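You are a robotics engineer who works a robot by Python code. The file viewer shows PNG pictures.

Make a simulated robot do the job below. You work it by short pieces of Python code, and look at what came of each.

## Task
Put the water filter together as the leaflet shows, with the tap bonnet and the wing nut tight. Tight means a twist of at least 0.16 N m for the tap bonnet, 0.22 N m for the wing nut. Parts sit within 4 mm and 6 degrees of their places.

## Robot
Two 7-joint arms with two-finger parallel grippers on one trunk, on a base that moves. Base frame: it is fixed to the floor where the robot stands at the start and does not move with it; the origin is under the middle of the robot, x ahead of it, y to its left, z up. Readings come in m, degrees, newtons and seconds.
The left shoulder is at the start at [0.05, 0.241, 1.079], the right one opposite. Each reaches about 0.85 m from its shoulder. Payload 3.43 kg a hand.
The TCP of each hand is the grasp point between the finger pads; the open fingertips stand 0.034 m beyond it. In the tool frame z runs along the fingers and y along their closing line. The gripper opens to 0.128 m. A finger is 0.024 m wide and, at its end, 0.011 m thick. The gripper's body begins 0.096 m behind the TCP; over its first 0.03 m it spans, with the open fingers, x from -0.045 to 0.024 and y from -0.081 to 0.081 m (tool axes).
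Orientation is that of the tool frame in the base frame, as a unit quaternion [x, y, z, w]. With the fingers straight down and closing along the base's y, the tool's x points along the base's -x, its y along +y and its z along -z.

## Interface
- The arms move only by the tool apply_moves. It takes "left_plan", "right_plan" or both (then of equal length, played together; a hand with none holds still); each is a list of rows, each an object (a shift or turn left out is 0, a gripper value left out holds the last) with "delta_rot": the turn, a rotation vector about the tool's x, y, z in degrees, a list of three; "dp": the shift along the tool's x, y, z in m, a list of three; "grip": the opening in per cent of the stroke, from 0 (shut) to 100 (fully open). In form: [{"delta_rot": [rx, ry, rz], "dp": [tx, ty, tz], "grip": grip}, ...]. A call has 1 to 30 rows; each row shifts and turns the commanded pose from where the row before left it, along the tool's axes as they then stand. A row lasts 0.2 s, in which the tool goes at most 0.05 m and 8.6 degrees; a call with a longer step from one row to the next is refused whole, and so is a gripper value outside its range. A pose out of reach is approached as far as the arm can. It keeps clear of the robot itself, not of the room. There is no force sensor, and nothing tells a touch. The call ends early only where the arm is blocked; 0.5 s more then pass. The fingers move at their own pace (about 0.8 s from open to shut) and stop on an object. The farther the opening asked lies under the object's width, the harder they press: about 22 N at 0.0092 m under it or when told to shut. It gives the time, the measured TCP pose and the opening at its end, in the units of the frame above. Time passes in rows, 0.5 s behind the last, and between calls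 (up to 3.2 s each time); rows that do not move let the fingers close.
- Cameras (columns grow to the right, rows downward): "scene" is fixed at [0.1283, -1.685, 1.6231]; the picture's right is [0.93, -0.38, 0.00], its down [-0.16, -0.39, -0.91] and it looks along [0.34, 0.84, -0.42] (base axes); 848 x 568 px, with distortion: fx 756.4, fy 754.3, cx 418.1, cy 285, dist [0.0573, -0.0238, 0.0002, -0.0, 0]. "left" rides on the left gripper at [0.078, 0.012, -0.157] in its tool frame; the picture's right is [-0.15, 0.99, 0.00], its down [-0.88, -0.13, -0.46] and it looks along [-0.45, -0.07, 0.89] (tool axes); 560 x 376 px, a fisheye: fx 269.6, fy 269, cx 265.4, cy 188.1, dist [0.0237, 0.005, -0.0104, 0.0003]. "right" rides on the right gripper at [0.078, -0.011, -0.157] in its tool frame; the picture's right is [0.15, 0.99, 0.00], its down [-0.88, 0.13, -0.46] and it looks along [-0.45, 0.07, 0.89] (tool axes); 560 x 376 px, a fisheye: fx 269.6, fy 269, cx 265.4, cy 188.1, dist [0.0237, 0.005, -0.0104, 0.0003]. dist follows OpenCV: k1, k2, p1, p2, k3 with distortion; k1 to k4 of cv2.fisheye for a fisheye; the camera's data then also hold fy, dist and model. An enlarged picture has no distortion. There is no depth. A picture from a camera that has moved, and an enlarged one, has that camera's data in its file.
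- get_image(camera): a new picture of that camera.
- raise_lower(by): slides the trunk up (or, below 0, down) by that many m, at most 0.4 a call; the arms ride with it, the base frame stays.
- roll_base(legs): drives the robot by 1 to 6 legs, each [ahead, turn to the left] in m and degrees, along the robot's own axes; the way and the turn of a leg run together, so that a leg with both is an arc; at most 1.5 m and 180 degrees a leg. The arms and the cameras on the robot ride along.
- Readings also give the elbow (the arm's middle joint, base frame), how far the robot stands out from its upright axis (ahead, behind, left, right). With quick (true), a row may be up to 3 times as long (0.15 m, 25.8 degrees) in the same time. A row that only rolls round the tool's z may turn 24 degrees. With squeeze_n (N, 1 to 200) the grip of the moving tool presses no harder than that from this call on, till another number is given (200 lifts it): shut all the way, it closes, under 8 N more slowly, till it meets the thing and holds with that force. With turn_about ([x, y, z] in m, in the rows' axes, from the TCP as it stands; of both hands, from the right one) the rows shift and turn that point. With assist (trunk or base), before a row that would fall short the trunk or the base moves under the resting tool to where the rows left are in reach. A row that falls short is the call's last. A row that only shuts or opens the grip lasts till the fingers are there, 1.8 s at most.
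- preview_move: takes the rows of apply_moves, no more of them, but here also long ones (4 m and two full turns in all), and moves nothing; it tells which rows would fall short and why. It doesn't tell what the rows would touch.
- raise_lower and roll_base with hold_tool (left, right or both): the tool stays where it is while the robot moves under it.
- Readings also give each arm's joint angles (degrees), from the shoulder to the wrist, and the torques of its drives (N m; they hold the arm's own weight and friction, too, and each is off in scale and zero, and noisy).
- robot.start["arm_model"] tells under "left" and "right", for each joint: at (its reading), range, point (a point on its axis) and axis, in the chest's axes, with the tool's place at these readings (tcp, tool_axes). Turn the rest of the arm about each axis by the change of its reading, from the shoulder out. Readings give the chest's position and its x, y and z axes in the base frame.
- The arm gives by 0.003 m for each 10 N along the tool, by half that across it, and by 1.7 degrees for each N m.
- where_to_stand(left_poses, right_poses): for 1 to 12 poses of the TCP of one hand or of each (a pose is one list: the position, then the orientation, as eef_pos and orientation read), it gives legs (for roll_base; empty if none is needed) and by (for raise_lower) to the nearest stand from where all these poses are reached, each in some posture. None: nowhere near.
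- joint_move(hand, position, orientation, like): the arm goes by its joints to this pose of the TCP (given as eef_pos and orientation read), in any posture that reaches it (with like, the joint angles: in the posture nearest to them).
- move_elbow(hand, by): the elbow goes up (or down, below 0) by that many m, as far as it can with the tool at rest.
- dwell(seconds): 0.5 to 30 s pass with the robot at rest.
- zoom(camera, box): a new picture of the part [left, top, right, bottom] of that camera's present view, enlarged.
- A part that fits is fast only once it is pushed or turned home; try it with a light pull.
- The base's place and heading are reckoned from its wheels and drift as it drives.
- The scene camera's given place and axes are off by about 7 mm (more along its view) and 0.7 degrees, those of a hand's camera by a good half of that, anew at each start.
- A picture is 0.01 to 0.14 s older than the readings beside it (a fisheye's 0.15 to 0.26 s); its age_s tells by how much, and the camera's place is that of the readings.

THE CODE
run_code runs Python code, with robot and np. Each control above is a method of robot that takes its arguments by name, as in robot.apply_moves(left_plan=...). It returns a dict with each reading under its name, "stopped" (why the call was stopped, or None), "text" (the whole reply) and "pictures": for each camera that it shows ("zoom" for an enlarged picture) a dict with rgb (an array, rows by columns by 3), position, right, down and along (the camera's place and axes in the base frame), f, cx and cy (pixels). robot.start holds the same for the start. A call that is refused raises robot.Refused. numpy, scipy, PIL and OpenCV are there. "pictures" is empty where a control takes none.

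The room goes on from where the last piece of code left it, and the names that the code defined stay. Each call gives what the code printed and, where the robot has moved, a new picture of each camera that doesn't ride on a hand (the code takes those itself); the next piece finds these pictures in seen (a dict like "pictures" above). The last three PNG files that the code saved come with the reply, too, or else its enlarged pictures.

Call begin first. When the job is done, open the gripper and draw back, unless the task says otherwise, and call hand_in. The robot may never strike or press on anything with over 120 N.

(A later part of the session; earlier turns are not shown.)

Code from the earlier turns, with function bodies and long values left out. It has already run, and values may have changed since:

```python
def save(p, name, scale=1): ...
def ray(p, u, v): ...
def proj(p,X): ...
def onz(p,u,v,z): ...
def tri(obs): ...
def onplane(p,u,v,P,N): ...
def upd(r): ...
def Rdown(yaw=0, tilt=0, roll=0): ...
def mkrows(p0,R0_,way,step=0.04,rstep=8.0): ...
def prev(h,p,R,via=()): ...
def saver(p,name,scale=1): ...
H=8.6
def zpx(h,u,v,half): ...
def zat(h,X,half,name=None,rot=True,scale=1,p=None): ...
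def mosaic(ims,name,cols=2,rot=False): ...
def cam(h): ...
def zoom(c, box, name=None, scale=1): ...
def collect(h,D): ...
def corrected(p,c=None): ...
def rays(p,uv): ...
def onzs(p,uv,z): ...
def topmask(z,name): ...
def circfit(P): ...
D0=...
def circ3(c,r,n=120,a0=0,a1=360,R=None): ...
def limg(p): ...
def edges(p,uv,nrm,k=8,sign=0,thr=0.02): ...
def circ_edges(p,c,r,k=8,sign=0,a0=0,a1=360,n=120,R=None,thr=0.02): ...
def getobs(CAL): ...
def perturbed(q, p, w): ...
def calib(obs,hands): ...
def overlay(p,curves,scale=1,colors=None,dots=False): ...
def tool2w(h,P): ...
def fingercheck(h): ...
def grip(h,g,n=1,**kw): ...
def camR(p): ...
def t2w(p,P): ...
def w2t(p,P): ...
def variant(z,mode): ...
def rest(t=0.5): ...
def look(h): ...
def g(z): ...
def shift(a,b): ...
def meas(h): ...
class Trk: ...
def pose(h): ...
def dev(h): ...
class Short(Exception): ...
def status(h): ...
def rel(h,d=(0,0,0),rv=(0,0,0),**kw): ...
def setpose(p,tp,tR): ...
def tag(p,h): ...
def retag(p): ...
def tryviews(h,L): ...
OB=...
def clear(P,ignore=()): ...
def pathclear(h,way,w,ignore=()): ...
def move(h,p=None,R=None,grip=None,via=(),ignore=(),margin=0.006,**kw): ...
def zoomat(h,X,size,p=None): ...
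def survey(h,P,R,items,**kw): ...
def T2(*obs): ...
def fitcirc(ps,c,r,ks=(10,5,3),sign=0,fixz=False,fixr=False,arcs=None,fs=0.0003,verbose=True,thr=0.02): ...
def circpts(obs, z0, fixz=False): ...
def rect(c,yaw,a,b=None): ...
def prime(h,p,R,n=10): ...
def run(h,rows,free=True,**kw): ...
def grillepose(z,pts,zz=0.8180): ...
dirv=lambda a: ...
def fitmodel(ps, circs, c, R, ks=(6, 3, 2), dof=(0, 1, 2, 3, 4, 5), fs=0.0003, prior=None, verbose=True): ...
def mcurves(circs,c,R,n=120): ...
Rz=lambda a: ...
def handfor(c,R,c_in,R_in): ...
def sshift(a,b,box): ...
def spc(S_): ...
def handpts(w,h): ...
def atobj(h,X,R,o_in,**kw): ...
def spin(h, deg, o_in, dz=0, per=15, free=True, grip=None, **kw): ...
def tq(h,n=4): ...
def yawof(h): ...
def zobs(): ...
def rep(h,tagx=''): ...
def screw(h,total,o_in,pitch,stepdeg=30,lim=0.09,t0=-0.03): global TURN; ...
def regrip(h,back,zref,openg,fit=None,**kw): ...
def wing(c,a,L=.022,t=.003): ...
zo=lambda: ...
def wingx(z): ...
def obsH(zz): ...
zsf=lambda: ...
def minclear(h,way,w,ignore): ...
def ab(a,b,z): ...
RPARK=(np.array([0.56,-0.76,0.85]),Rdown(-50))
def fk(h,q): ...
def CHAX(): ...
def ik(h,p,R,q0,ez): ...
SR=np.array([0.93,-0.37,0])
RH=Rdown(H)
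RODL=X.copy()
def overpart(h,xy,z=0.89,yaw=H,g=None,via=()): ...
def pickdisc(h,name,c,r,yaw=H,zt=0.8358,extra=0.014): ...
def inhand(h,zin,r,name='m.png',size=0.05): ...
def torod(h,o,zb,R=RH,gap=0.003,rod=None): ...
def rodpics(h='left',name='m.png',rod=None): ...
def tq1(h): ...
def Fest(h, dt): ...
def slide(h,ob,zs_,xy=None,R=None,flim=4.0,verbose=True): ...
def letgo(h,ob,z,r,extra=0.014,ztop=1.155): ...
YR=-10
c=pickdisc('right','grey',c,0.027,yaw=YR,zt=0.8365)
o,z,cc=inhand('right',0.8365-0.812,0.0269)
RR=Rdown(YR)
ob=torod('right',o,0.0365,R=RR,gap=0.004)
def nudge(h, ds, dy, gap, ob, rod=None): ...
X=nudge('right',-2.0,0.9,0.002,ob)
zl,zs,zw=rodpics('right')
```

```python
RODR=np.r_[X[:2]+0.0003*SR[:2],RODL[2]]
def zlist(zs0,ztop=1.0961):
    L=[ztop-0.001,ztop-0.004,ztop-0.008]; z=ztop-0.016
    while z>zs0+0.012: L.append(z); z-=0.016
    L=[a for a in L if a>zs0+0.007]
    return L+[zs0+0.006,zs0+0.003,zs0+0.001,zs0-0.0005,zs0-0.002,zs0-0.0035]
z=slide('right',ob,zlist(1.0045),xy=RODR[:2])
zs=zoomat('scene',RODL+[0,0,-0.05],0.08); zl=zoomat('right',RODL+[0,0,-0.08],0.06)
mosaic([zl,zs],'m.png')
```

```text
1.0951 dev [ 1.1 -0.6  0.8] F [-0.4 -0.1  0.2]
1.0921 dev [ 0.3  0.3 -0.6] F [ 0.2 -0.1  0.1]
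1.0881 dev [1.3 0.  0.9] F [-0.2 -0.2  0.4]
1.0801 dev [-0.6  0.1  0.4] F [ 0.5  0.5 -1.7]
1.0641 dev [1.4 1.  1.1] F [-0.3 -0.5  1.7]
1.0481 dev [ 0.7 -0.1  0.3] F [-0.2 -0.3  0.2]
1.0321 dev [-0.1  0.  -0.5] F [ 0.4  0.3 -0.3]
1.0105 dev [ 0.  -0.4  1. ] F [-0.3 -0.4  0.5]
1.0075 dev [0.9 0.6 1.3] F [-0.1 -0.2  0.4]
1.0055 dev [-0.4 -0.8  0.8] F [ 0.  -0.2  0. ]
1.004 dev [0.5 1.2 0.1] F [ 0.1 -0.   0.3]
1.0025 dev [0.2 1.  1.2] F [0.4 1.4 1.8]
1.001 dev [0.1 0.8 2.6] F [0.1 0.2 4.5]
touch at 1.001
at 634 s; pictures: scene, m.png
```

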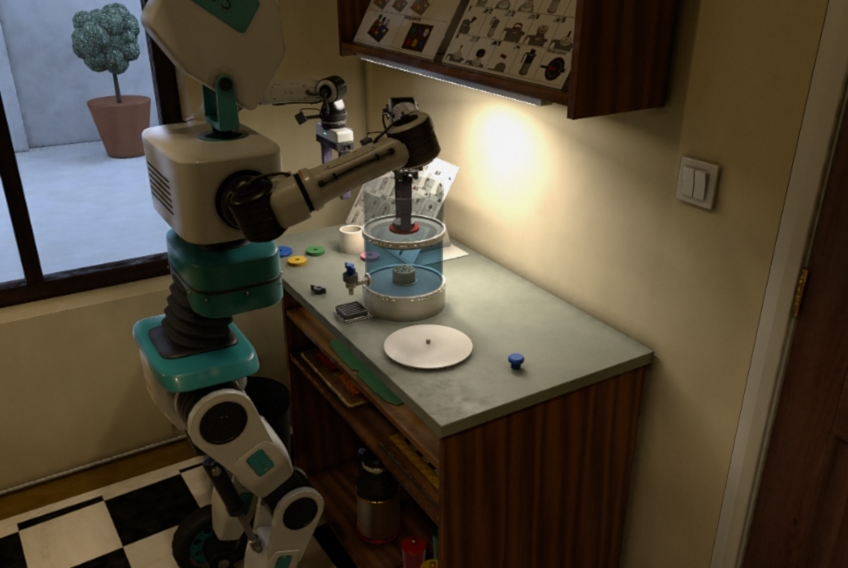

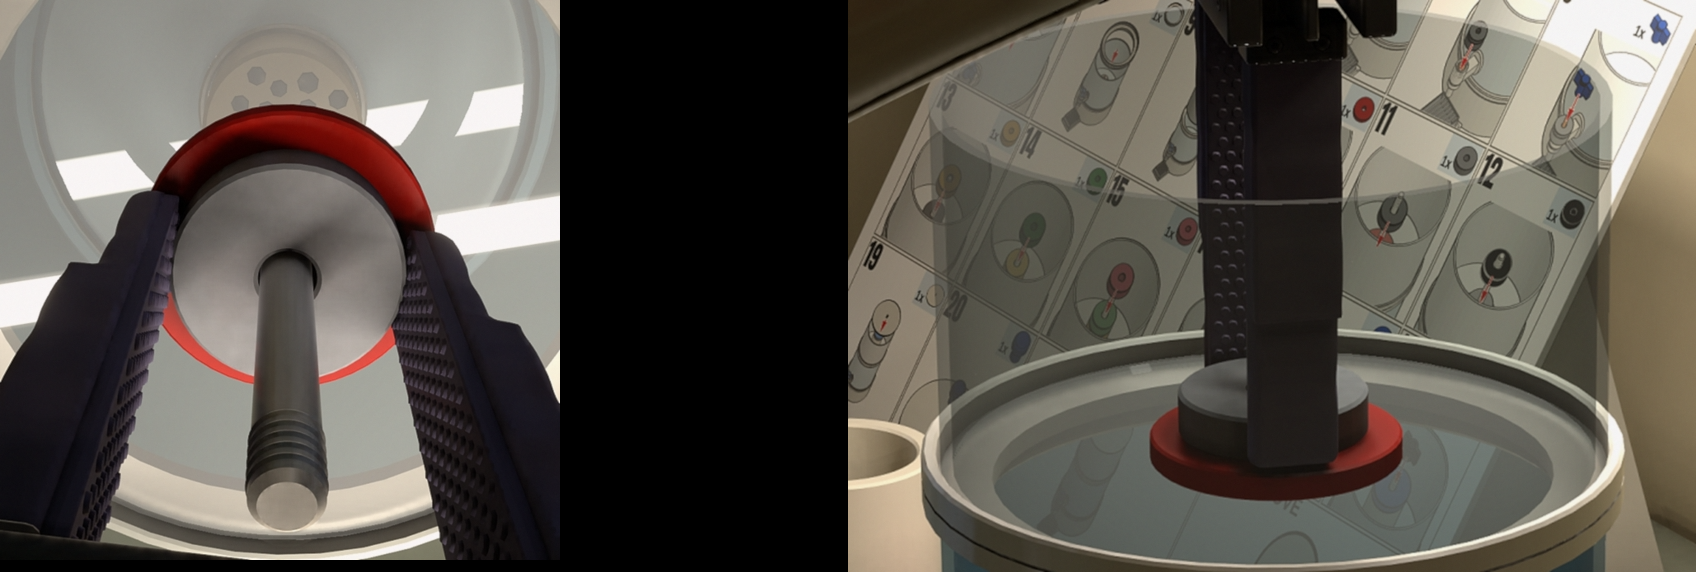

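```python
letgo('right',ob,1.003,0.027)
OB['stack'][4]=1.017
move('right',*RPARK,via=[(np.array([0.73,-0.30,1.15]),RR),(np.array([0.70,-0.52,1.0]),Rdown(-30)),(np.array([0.60,-0.72,0.93]),Rdown(-45))],ignore=['table'])
BK=np.array([0.730,0.063,0.812,0.027])
for tilt in (0,-10,-15,-20,10,15):
  for yaw in (-40,60,90,100,120,240,255,270,285):
    R=Rdown(yaw,tilt); t=np.r_[BK[:2],0.808]-R.apply([0,0,0.028])
    c0={k:round(v*1000) for k,v in clear(t+R.apply(handpts(0.068,'left')),['black','table']).items() if v<0.04}
    if min(c0.values(),default=40)>8: print(tilt,yaw,c0)
```

```text
right cmd [ 0.5599 -0.7601  0.8501] z [ 0. -0. -1.] yaw -50.01 dev [-0.9 -1.7  1.7] [ 0.21 -0.1  -0.15] w 0.0684 q [111.5, 120.5, -115.1, 94.8, -101.1, 84.6, -144.0] elb [0.272, -0.671, 1.1158] cz 1.1788
0 255 {'base': 39, 'tank': 15, 'collar': 10, 'upper': 15}
0 270 {'tank': 24, 'collar': 16, 'upper': 19}
0 285 {'tank': 21, 'collar': 17, 'upper': 20}
-15 90 {'tank': 19, 'collar': 11, 'upper': 16}
-15 100 {'tank': 19, 'collar': 11, 'upper': 16}
-20 60 {'base': 27, 'tank': 26, 'collar': 17, 'upper': 22}
-20 90 {'tank': 36, 'collar': 28, 'upper': 32}
-20 100 {'tank': 35, 'collar': 28, 'upper': 32}
-20 120 {'base': 32, 'tank': 28, 'collar': 19, 'upper': 23}
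10 240 {'base': 28, 'tank': 19, 'collar': 22, 'upper': 27}
10 255 {'base': 39, 'tank': 38, 'collar': 39}
10 270 {}
10 285 {}
15 -40 {'base': 20, 'tank': 14, 'collar': 20, 'upper': 28}
15 240 {'base': 27, 'tank': 30, 'collar': 34}
15 255 {'base': 38}
15 270 {}
15 285 {}
at 644 s; pictures: scene
```

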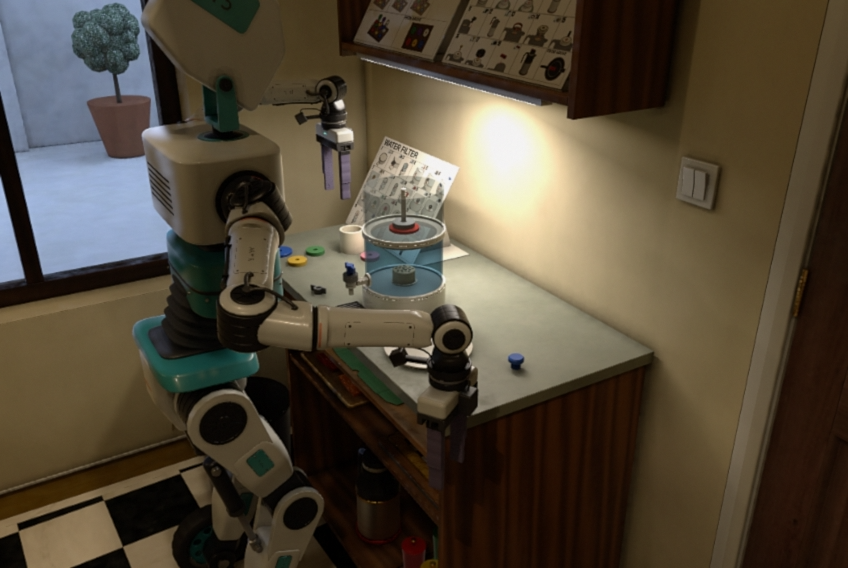

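```python
P=np.array([0.67,0.16,0.98])
move('left',P,Rdown(272),via=[(P,Rdown(y)) for y in (H,90,180)],grip=53)
move('left',[0.73,0.075,0.875],Rdown(272),via=[(np.array([0.72,0.11,0.93]),Rdown(272))],step=0.025)
l=look('left'); zl=zoomat('left',BK[:3],0.05,l)
c=fitcirc([zl],BK[:3],BK[3],fixz=True,ks=(25,10,5,3))
zs=zoomat('scene',[0.74,0.0,1.0],0.18)
mosaic([overlay(zl,[circ3(c[:3],c[3]),c[:3]]),zs,l],'m.png')
```

```text
left cmd [0.6699 0.16   0.98  ] z [ 0. -0. -1.] yaw -87.99 dev [-0.8 -0.2 -0.5] [0.   0.   0.26] w 0.0674 q [114.5, 50.5, -114.5, 108.2, -77.0, 80.5, 136.9] elb [0.4442, 0.3509, 1.2606] cz 1.1804
left cmd [0.73   0.0751 0.8749] z [-0.  0. -1.] yaw -88.00 dev [ 0.   0.8 -1.2] [ 0.07  0.08 -0.05] w 0.0674 q [98.9, 30.3, -115.3, 92.7, -82.8, 69.2, 142.7] elb [0.5366, 0.2798, 1.2149] cz 1.1804
circle [0.7302 0.0636 0.812  0.0277] n [72] inl 0.79 med mm 0.16
at 654 s; pictures: scene, m.png
```

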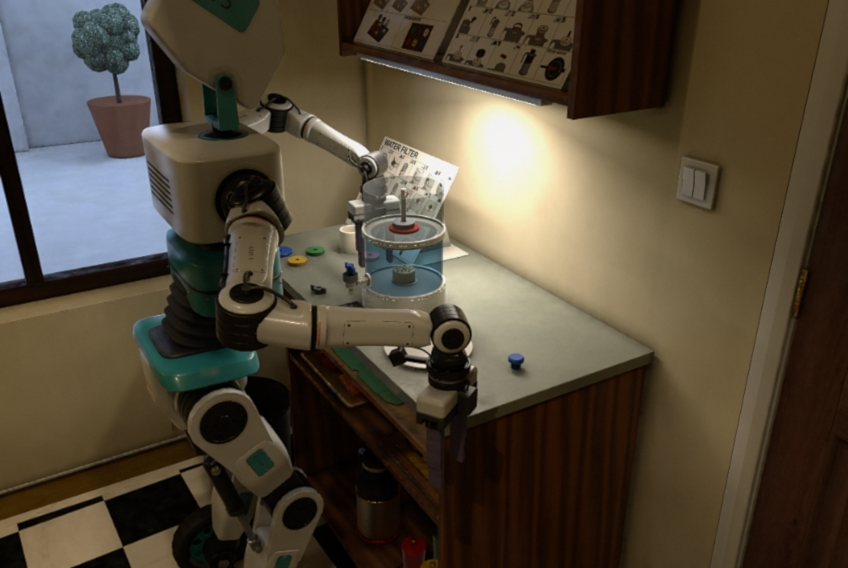

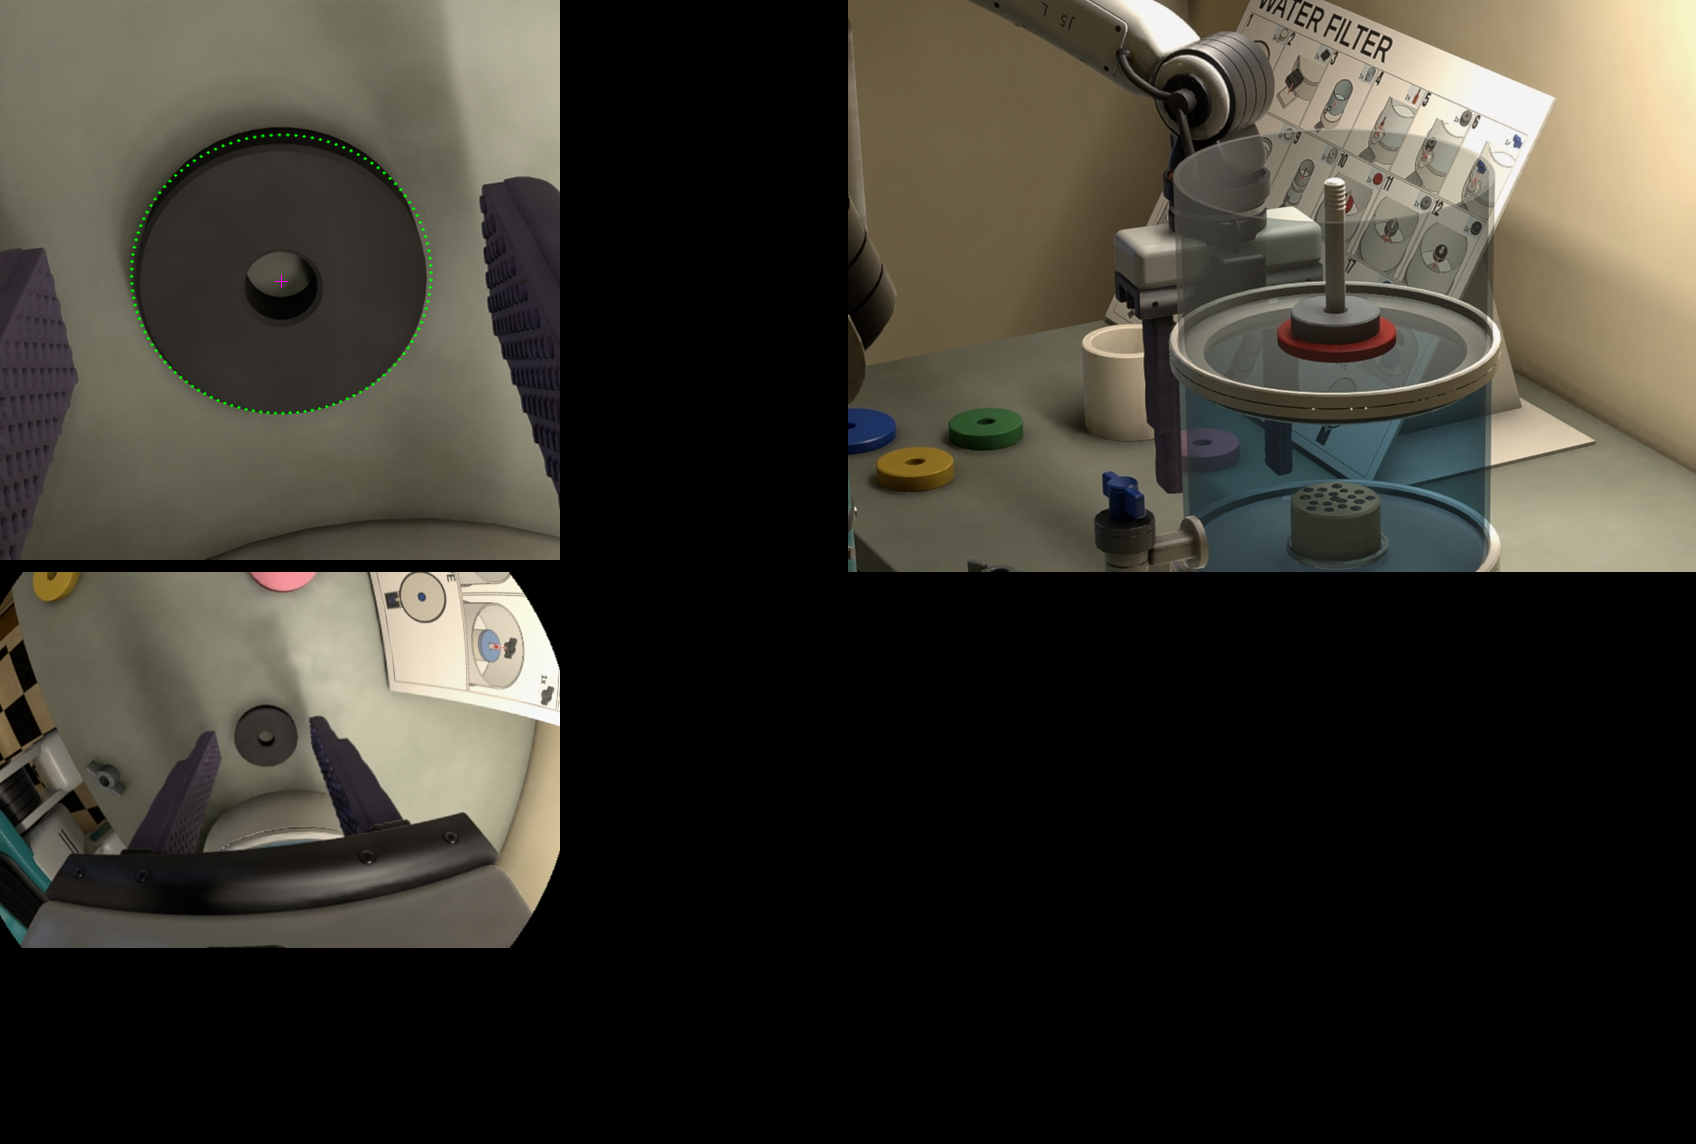

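```python
def pickdisc(h,name,c,r,yaw=H,zt=0.8365,extra=0.014,lift=(0,0,0.03)):
    R=Rdown(yaw); g_=(2*r+extra)/0.00128
    move(h,np.r_[c[:2],0.852],R,grip=g_,ignore=[name],step=0.015,quiet=True)
    z=zoomat(h,c[:3],0.055); c2=fitcirc([z],c[:3],r,fixz=True,fixr=True)
    if np.linalg.norm(c2[:2]-c[:2])>0.003: print('MOVED?',c2); save(z,'m.png'); raise Short()
    t0=tq1(h)
    move(h,np.r_[c2[:2],zt],R,ignore=[name,'table'],step=0.008,quiet=True)
    F=Fest(h,tq1(h)-t0); print('down dev',*dev(h),'F',F.round(1))
    if F[2]>4: raise Short()
    w=2*r/0.00128
    robot.apply_moves(**{h+'_plan':[{'grip':float(x)} for x in (w+5,w+2,w-1,w-4)]})
    print('width',grip(h,max(0,w-12),2),*dev(h))
    OB.pop(name,None)
    rel(h,lift,step=0.012,ignore=['table'],quiet=True)
    return c2
def inhand(h,zin,r,size=0.04):
    rest(); p,R=pose(h); X=p+R.apply([0,0,zin]); z=zoomat(h,X,size)
    X=t2w(z,np.array([0,0,zin])); c=fitcirc([z],X,r,fixz=True,fixr=True,ks=(14,7,3))
    o=w2t(z,c[:3]); print('in hand',o.round(4))
    return o,z,c
c=np.r_[onz(corrected(zl),283,287,0.8128)[:2],0.812,0.0269]
c=pickdisc('left','black',c,0.0269,yaw=272,lift=(0,0.012,0.03))
P=np.array([0.67,0.15,0.98])
move('left',P,Rdown(H),via=[(np.array([0.71,0.115,0.92]),Rdown(272))]+[(P,Rdown(y)) for y in (272,180,90)])
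o,z,cc=inhand('left',0.0245,0.0269)
mosaic([overlay(z,[circ3(cc[:3],cc[3]),cc[:3]])],'m.png',1)
```

```text
circle [0.7301 0.0634 0.812  0.0269] n [117] inl 0.98 med mm 0.07
down dev [ 0.6  0.2 -0.5] [-0.    0.   -0.05] F [ 0.  -0.2  1. ]
width 0.0519 [ 0.6  0.3 -0.5] [-0.    0.   -0.05]
left cmd [0.6701 0.15   0.98  ] z [ 0. -0. -1.] yaw 8.60 dev [2.2 0.6 0.8] [-0.1  -0.12  0.01] w 0.0519 q [104.5, 51.4, -101.0, 108.4, -81.3, 87.5, -124.3] elb [0.4518, 0.3573, 1.2246] cz 1.1763
circle [0.6704 0.15   0.9556 0.0269] n [109] inl 0.94 med mm 0.06
in hand [-0.0003 -0.0001  0.0245]
at 669 s; pictures: scene, m.png
```

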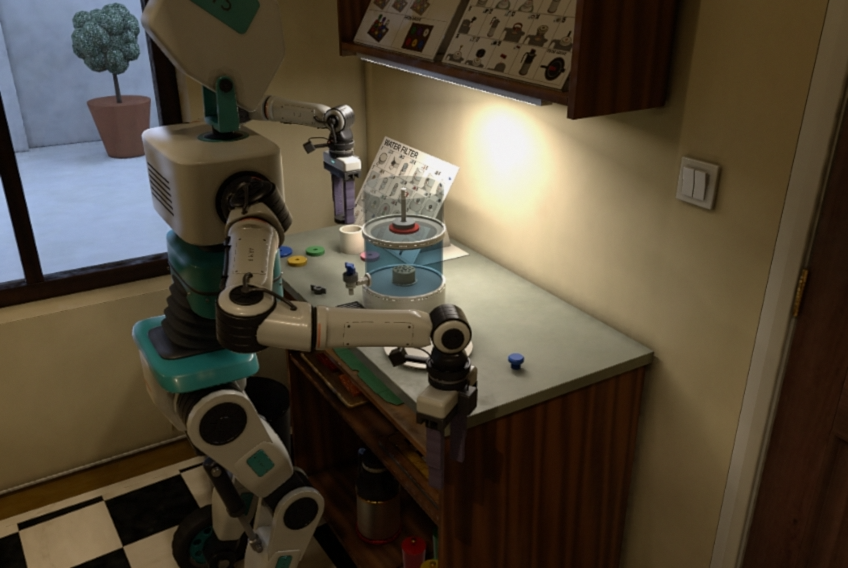

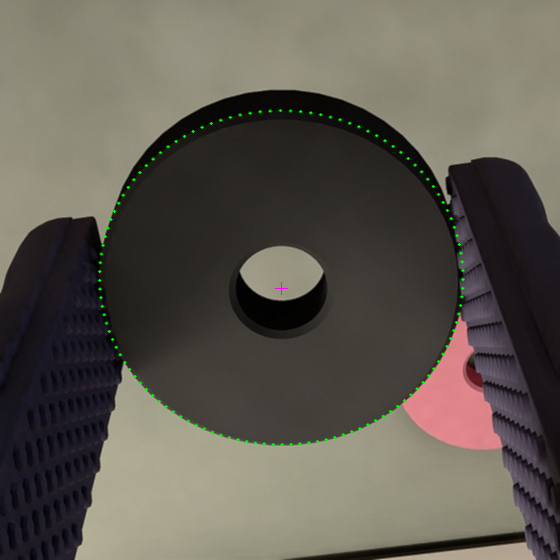

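```python
ob=torod('left',o,0.0365,gap=0.0025)
def rodpics(h='left',name='m.png',rod=None):
    rod=RODL if rod is None else rod
    l=look(h); zl=zoomat(h,rod+[0,0,0.01],0.022,l); zs=zoomat('scene',rod+[0,0,0.005],0.03)
    mosaic([overlay(zl,[rod,circ3(rod,0.0045,40)]),zs],name); return zl,zs
zl,zs=rodpics()
```

```text
left cmd [ 0.7429 -0.1008  1.1351] z [ 0. -0. -1.] yaw 8.61 dev [ 0.5  0.5 -0. ] [-0.1  -0.12  0.22] w 0.0519 q [117.8, 2.0, -95.2, 65.3, -63.0, 97.7, -116.1] elb [0.5616, 0.1301, 1.3209] cz 1.1779
at 672 s; pictures: scene, m.png
```

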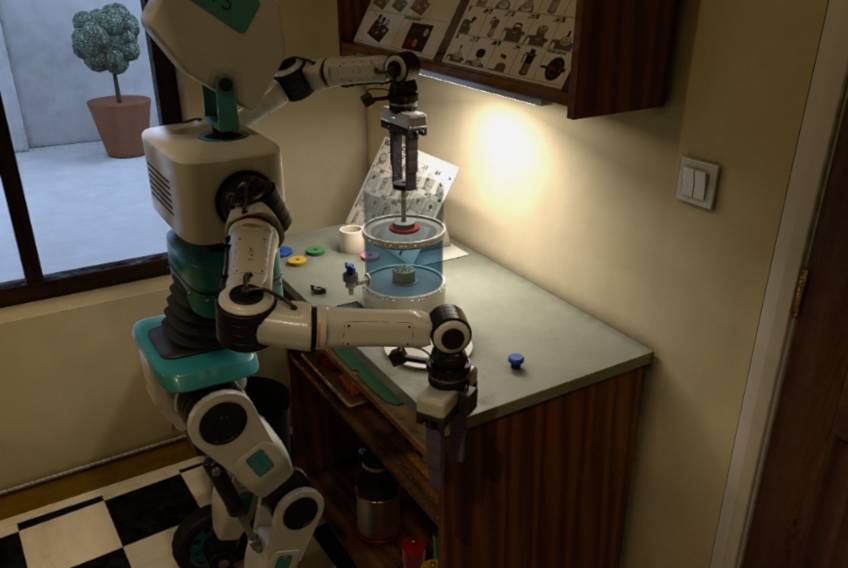

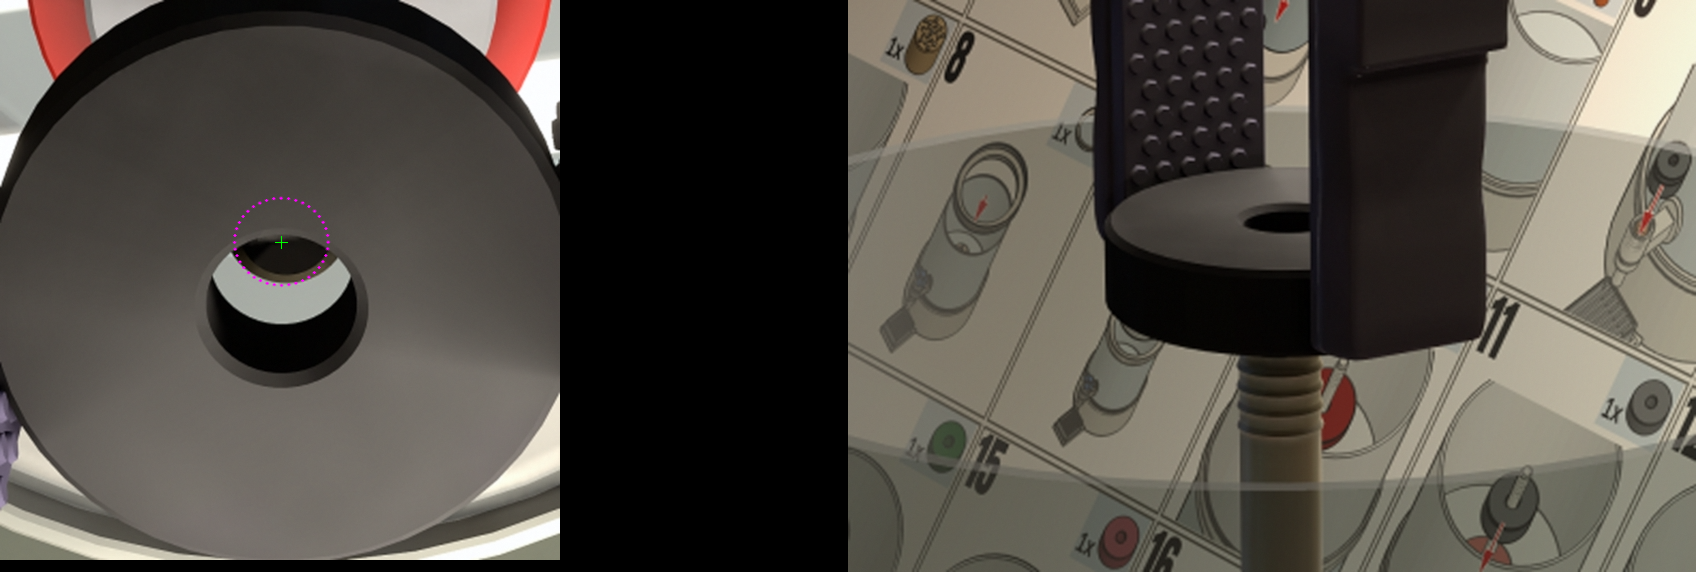

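```python
X=nudge('left',-1.4,0.35,0.0015,ob); print(X)
zl,zs=rodpics()
```

```text
[ 0.7418 -0.1007  1.0976]
at 674 s; pictures: scene, m.png
```

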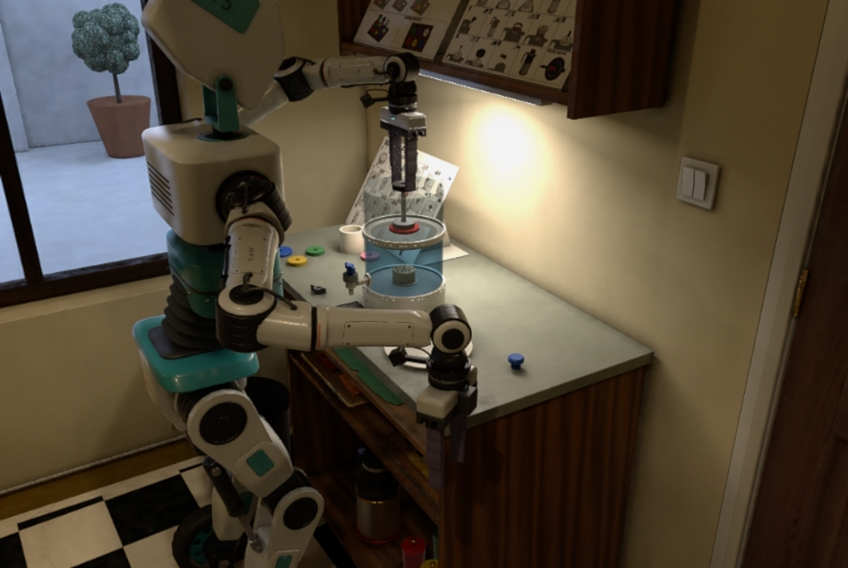

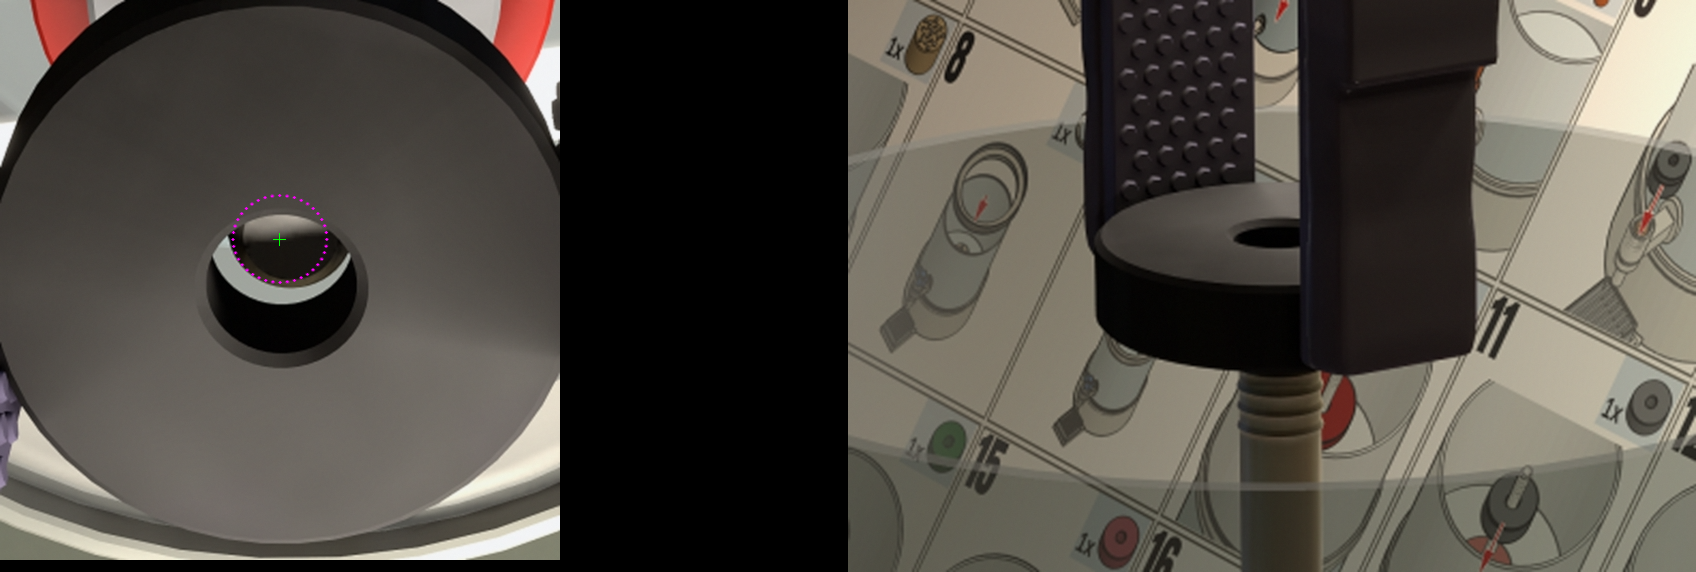

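```python
RODL=np.array([0.7420,-0.1003,1.0961])
def zlist(zs0,ztop=1.0961):
    L=[ztop-0.001,ztop-0.004,ztop-0.008]; z=ztop-0.018
    while z>zs0+0.012: L.append(z); z-=0.016
    L=[a for a in L if a>zs0+0.007]
    return L+[zs0+0.006,zs0+0.003,zs0+0.001,zs0-0.0005,zs0-0.002,zs0-0.0035,zs0-0.005]
z=slide('left',ob,zlist(1.017),xy=RODL[:2])
assert z is not None and z<1.02
letgo('left',ob,z+0.0018,0.027); ZST=z+0.0018+0.0128; OB['stack'][4]=ZST; print('stack top',ZST)
zs=zoomat('scene',RODL+[0,0,-0.05],0.06); zl=zoomat('left',RODL+[0,0,-0.04],0.05)
mosaic([overlay(zl,[RODL,circ3(RODL,0.0045,40)]),zs],'m.png')
def godisc(name,r,yaw=H):
    overpart('left',D0[name],0.875,yaw=yaw,via=[(np.array([0.66,0.12,1.155]),RH),(np.r_[D0[name][:2],1.0],Rdown(yaw))],g=(2*r+0.014)/0.00128)
    l=look('left'); zl=zoomat('left',D0[name][:3],0.055,l)
    c=fitcirc([zl],D0[name][:3],r,fixz=True,fixr=True)
    mosaic([overlay(zl,[circ3(c[:3],c[3]),c[:3]]),l],'m2.png'); return c
c=godisc('yellow',0.0269)
```

```text
1.0951 dev [ 1.  -0.3 -0.7] F [-0.2  0.3  0.7]
1.0921 dev [0.7 0.  0. ] F [ 0.1 -0.2 -0.5]
1.0881 dev [-0.1 -0.2 -0.9] F [-0.1  0.  -0.7]
1.0781 dev [-0.2  0.7 -0.5] F [-0.3  0.2  1.1]
1.0621 dev [ 0.4 -1.3 -1.1] F [ 0.3 -0.1 -0.9]
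1.0461 dev [0.9 0.1 0.4] F [-0.1  0.   0.4]
1.0301 dev [ 0.3 -1.  -0.4] F [-0.1  0.3 -0.4]
1.023 dev [-0.6 -0.2  1. ] F [-0.  -0.1  0.1]
1.02 dev [ 0.3 -0.5 -0.8] F [ 0.1  0.  -0.4]
1.018 dev [ 0.  -0.5 -0.6] F [ 0.1  0.1 -0.1]
1.0165 dev [ 0.  -0.3 -1. ] F [ 0.2 -0.8  1. ]
1.015 dev [ 0.  -0.2  0.4] F [-0.1 -0.3  4.1]
touch at 1.015
stack top 1.0295999999999998
left cmd [0.5588 0.2523 0.875 ] z [-0.  0. -1.] yaw 8.61 dev [-0.1 -0.3  0.2] [-0.   -0.    0.23] w 0.0682 q [95.9, 80.0, -111.2, 124.4, -97.9, 76.8, -134.9] elb [0.3127, 0.4095, 1.1812] cz 1.1815
circle [0.5592 0.2524 0.8119 0.0269] n [108] inl 0.99 med mm 0.09
at 690 s; pictures: scene, m.png, m2.png
```

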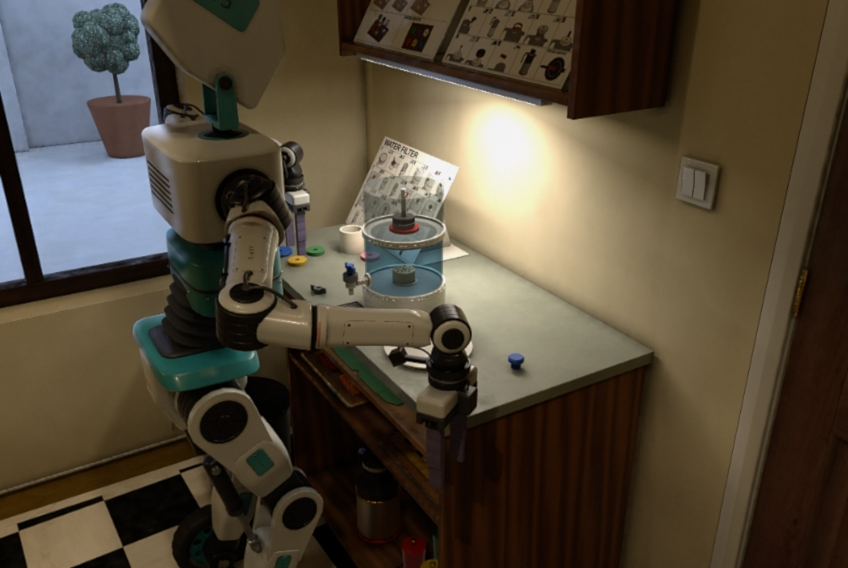

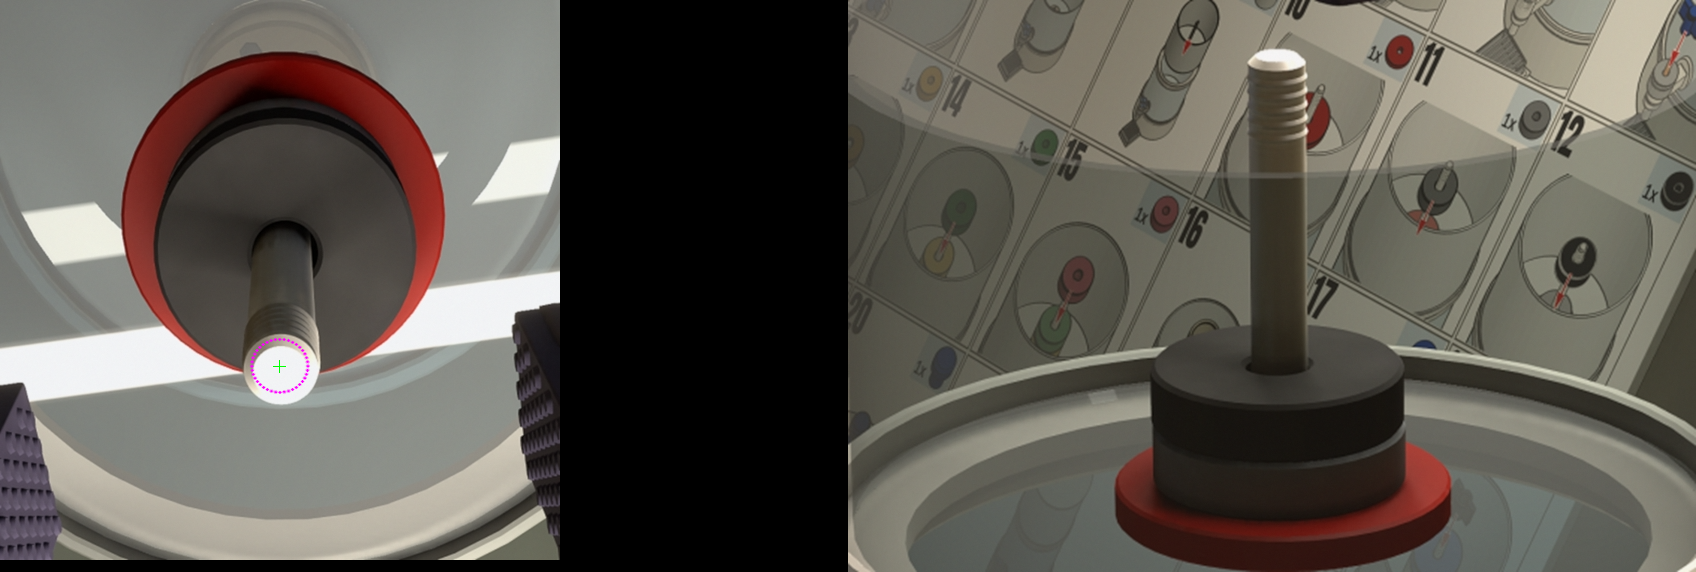

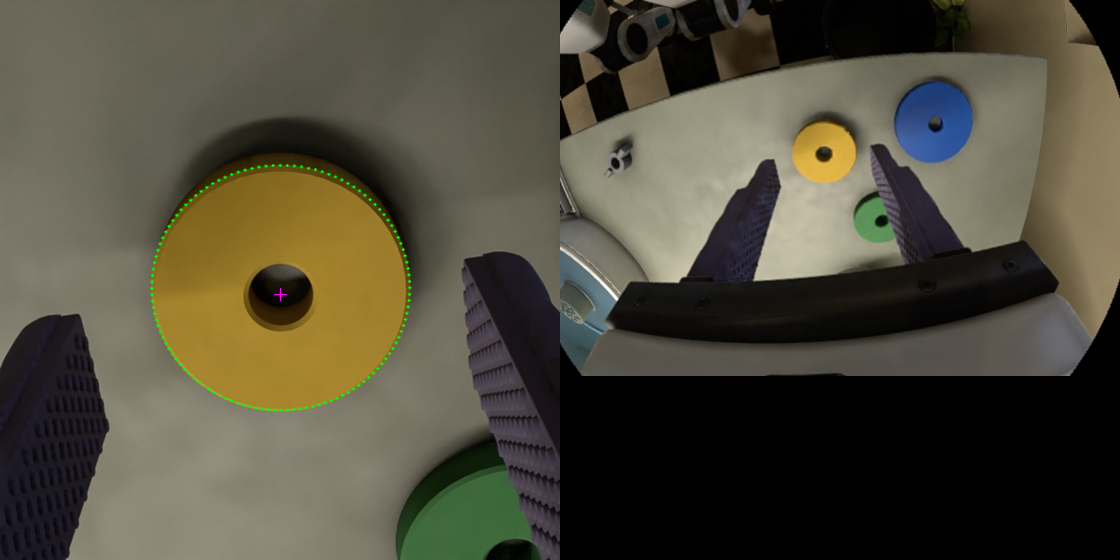

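```python
def fetch(name,c,r=0.0269,zt=0.8365,zch=0.812,yaw=H):
    c=pickdisc('left',name,c,r,zt=zt,yaw=yaw)
    p=pose('left')[0]
    move('left',[0.67,0.15,1.0],RH,via=[(np.r_[p[:2],0.93],Rdown(yaw))],quiet=True)
    o,z,cc=inhand('left',zt-zch,r)
    ob=torod('left',o,zt-0.80,gap=0.002)
    mosaic([overlay(z,[circ3(cc[:3],cc[3]),cc[:3]])],'m2.png',1)
    rodpics(); return ob
ob=fetch('yellow',c)
```

```text
circle [0.5586 0.2527 0.8119 0.0269] n [110] inl 0.99 med mm 0.08
down dev [ 0.4 -0.2 -0.5] [-0.11 -0.01  0.23] F [-0.7 -0.1  2.2]
width 0.0517 [ 0.3 -0.2 -0.8] [-0.11 -0.01 -0.  ]
circle [0.6708 0.1498 0.9756 0.0269] n [104] inl 0.95 med mm 0.12
in hand [-0.0008 -0.0002  0.0245]
left cmd [ 0.7412 -0.1002  1.1346] z [-0.  0. -1.] yaw 8.60 dev [ 0.4 -0.8 -0.9] [-0.   -0.    0.23] w 0.0517 q [116.5, 2.5, -93.9, 66.8, -64.5, 97.8, -114.8] elb [0.5639, 0.1371, 1.3203] cz 1.1839
at 700 s; pictures: scene, m2.png, m.png
```

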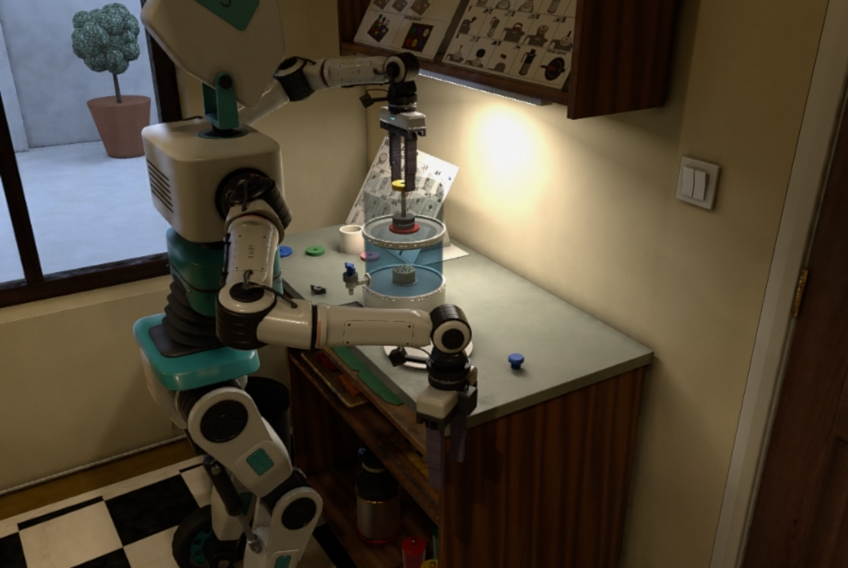

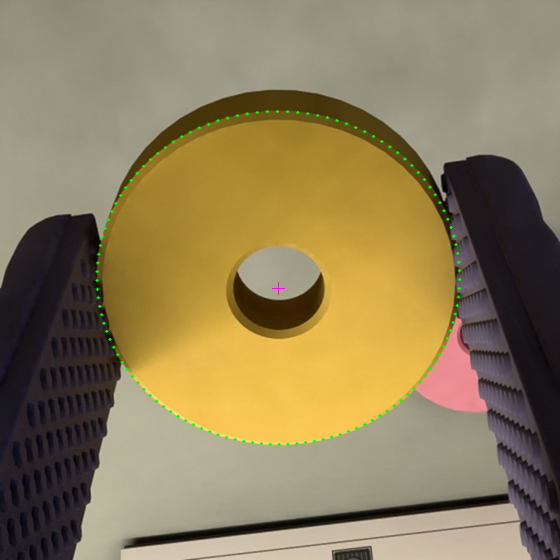

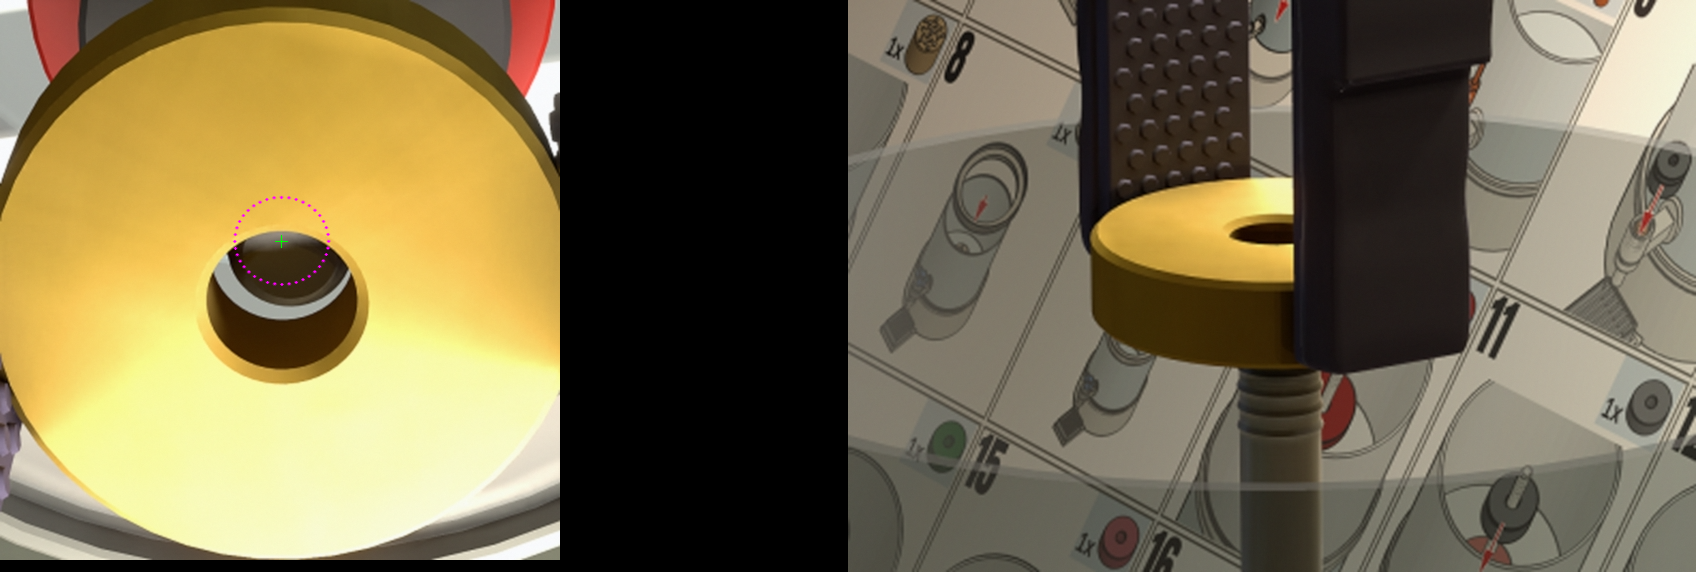

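```python
def adj(ds,dy,h='left',ob_=None):
    p,R=pose(h); ty=R.apply([0,1,0]); d=np.linalg.solve(np.array([SR[:2],ty[:2]]),np.array([ds,dy])/1000)
    return (p+R.apply(ob if ob_ is None else ob_))[:2]+d
def stackit(xy,r=0.0269,th=0.0128):
    global ZST
    z=slide('left',ob,zlist(ZST),xy=xy)
    assert z is not None and z<ZST+0.003
    letgo('left',ob,z+0.0018,r); ZST=z+0.0018+th; OB['stack'][4]=ZST; print('stack top',ZST)
    rest(); zs=zoomat('scene',RODL+[0,0,-0.05],0.06); zl=zoomat('left',RODL+[0,0,-0.04],0.05)
    mosaic([overlay(zl,[RODL,circ3(RODL,0.0045,40)]),zs],'m.png')
xy=adj(0.6,0.2); print(xy); stackit(xy)
c=godisc('green',0.0269)
```

```text
[ 0.7428 -0.1   ]
1.0951 dev [ 0.7 -0.9  0.5] F [0.  0.3 0.9]
1.0921 dev [-0.9 -1.7 -0.4] F [-0.3 -0.1 -0.2]
1.0881 dev [-0.   0.  -0.9] F [-0.3  0.   0.5]
1.0781 dev [-1.5 -1.  -0.2] F [ 0.4  0.1 -0.8]
1.0621 dev [-1.2 -0.6  0.3] F [ 0.4 -0.1 -0.4]
1.0461 dev [ 0.5 -0.3 -0.1] F [-0.5  0.3  0.2]
1.0356 dev [-0.1  0.1 -0.9] F [-0.1  0.   0.3]
1.0326 dev [-0.   0.  -0.9] F [ 0.1 -0.1  0.1]
1.0306 dev [-1.4 -0.9 -0.6] F [ 0.3  0.1 -0.5]
1.0291 dev [-0.3 -0.8  0.6] F [ 0.5 -0.3  0.1]
1.0276 dev [-0.4 -0.8  2.1] F [0.1 0.3 4. ]
1.0261 dev [-0.4 -0.8  3.6] F [-0.1  0.5  5.9]
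touch at 1.0260999999999998
stack top 1.0406999999999997
left cmd [0.6258 0.3072 0.875 ] z [-0.  0. -1.] yaw 8.60 dev [ 1.1 -0.2  1.2] [-0.12  0.1   0.12] w 0.0681 q [94.7, 72.6, -108.9, 104.4, -92.2, 75.7, -148.2] elb [0.351, 0.4036, 1.1884] cz 1.1839
circle [0.6244 0.3079 0.8121 0.0269] n [110] inl 0.97 med mm 0.06
at 715 s; pictures: scene, m.png, m2.png
```

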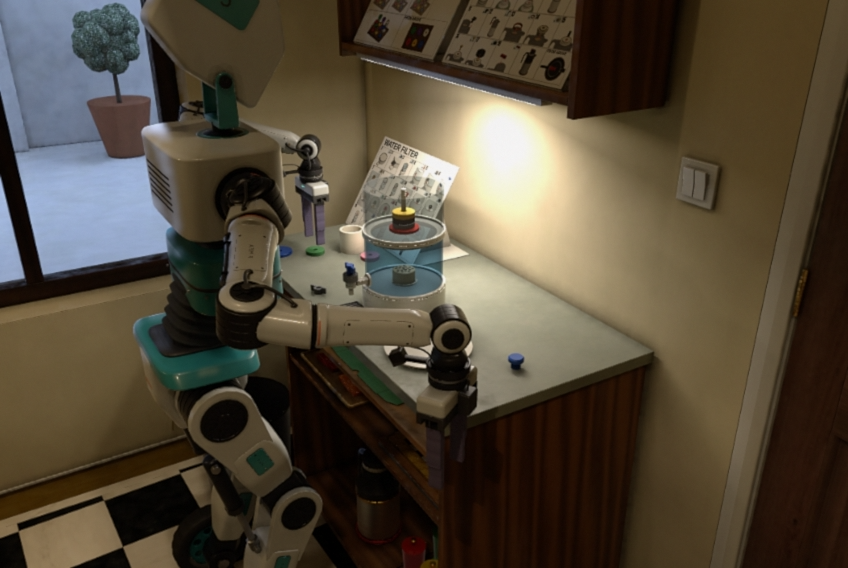

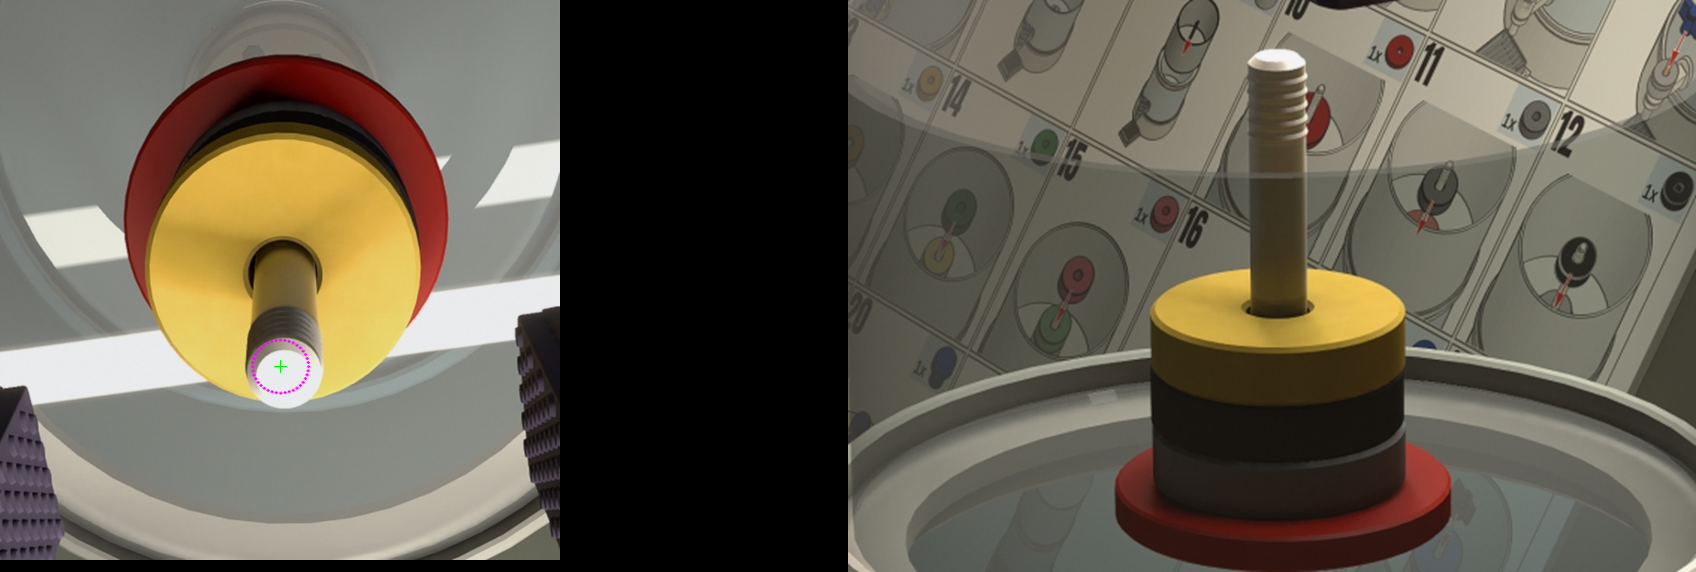

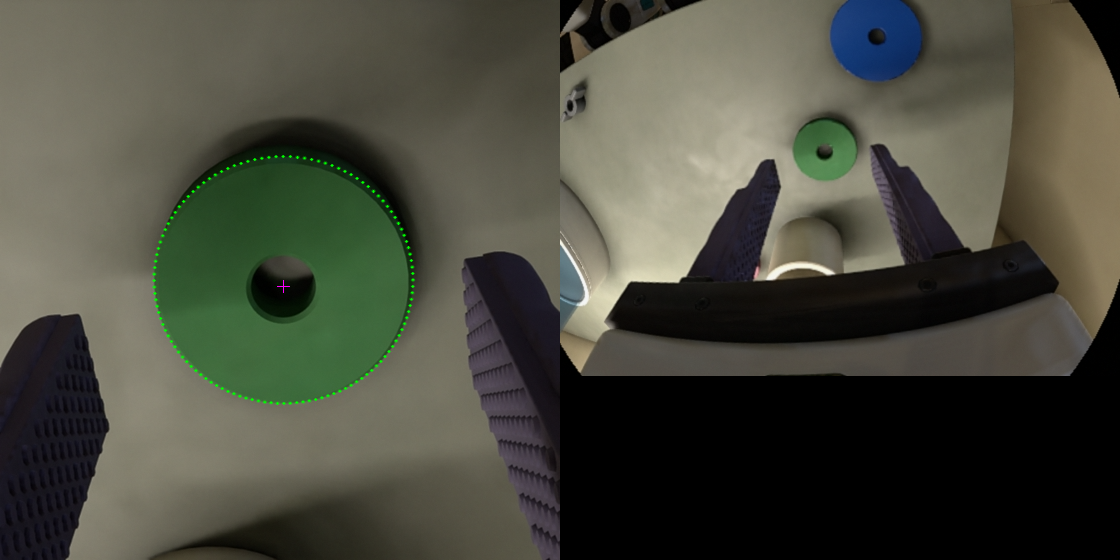

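```python
ZST=1.0417; RODL=np.array([0.7427,-0.1000,1.0961])
ob=fetch('green',c)
```

```text
circle [0.6247 0.3069 0.8121 0.0269] n [116] inl 0.97 med mm 0.06
down dev [0.6 0.5 0.2] [-0.11 -0.01  0.12] F [-0.3 -0.1  0.6]
width 0.0516 [0.7 0.3 0.1] [-0.11 -0.01  0.  ]
circle [0.6699 0.1499 0.9755 0.0269] n [105] inl 0.99 med mm 0.04
in hand [ 0.0001 -0.0001  0.0245]
left cmd [ 0.7428 -0.0999  1.1346] z [ 0.  0. -1.] yaw 8.60 dev [-0.1 -1.   0.1] [-0.  0.  0.] w 0.0516 q [116.9, 2.3, -94.0, 65.9, -64.2, 98.2, -115.5] elb [0.5622, 0.1339, 1.3193] cz 1.1789
at 725 s; pictures: scene, m2.png, m.png
```

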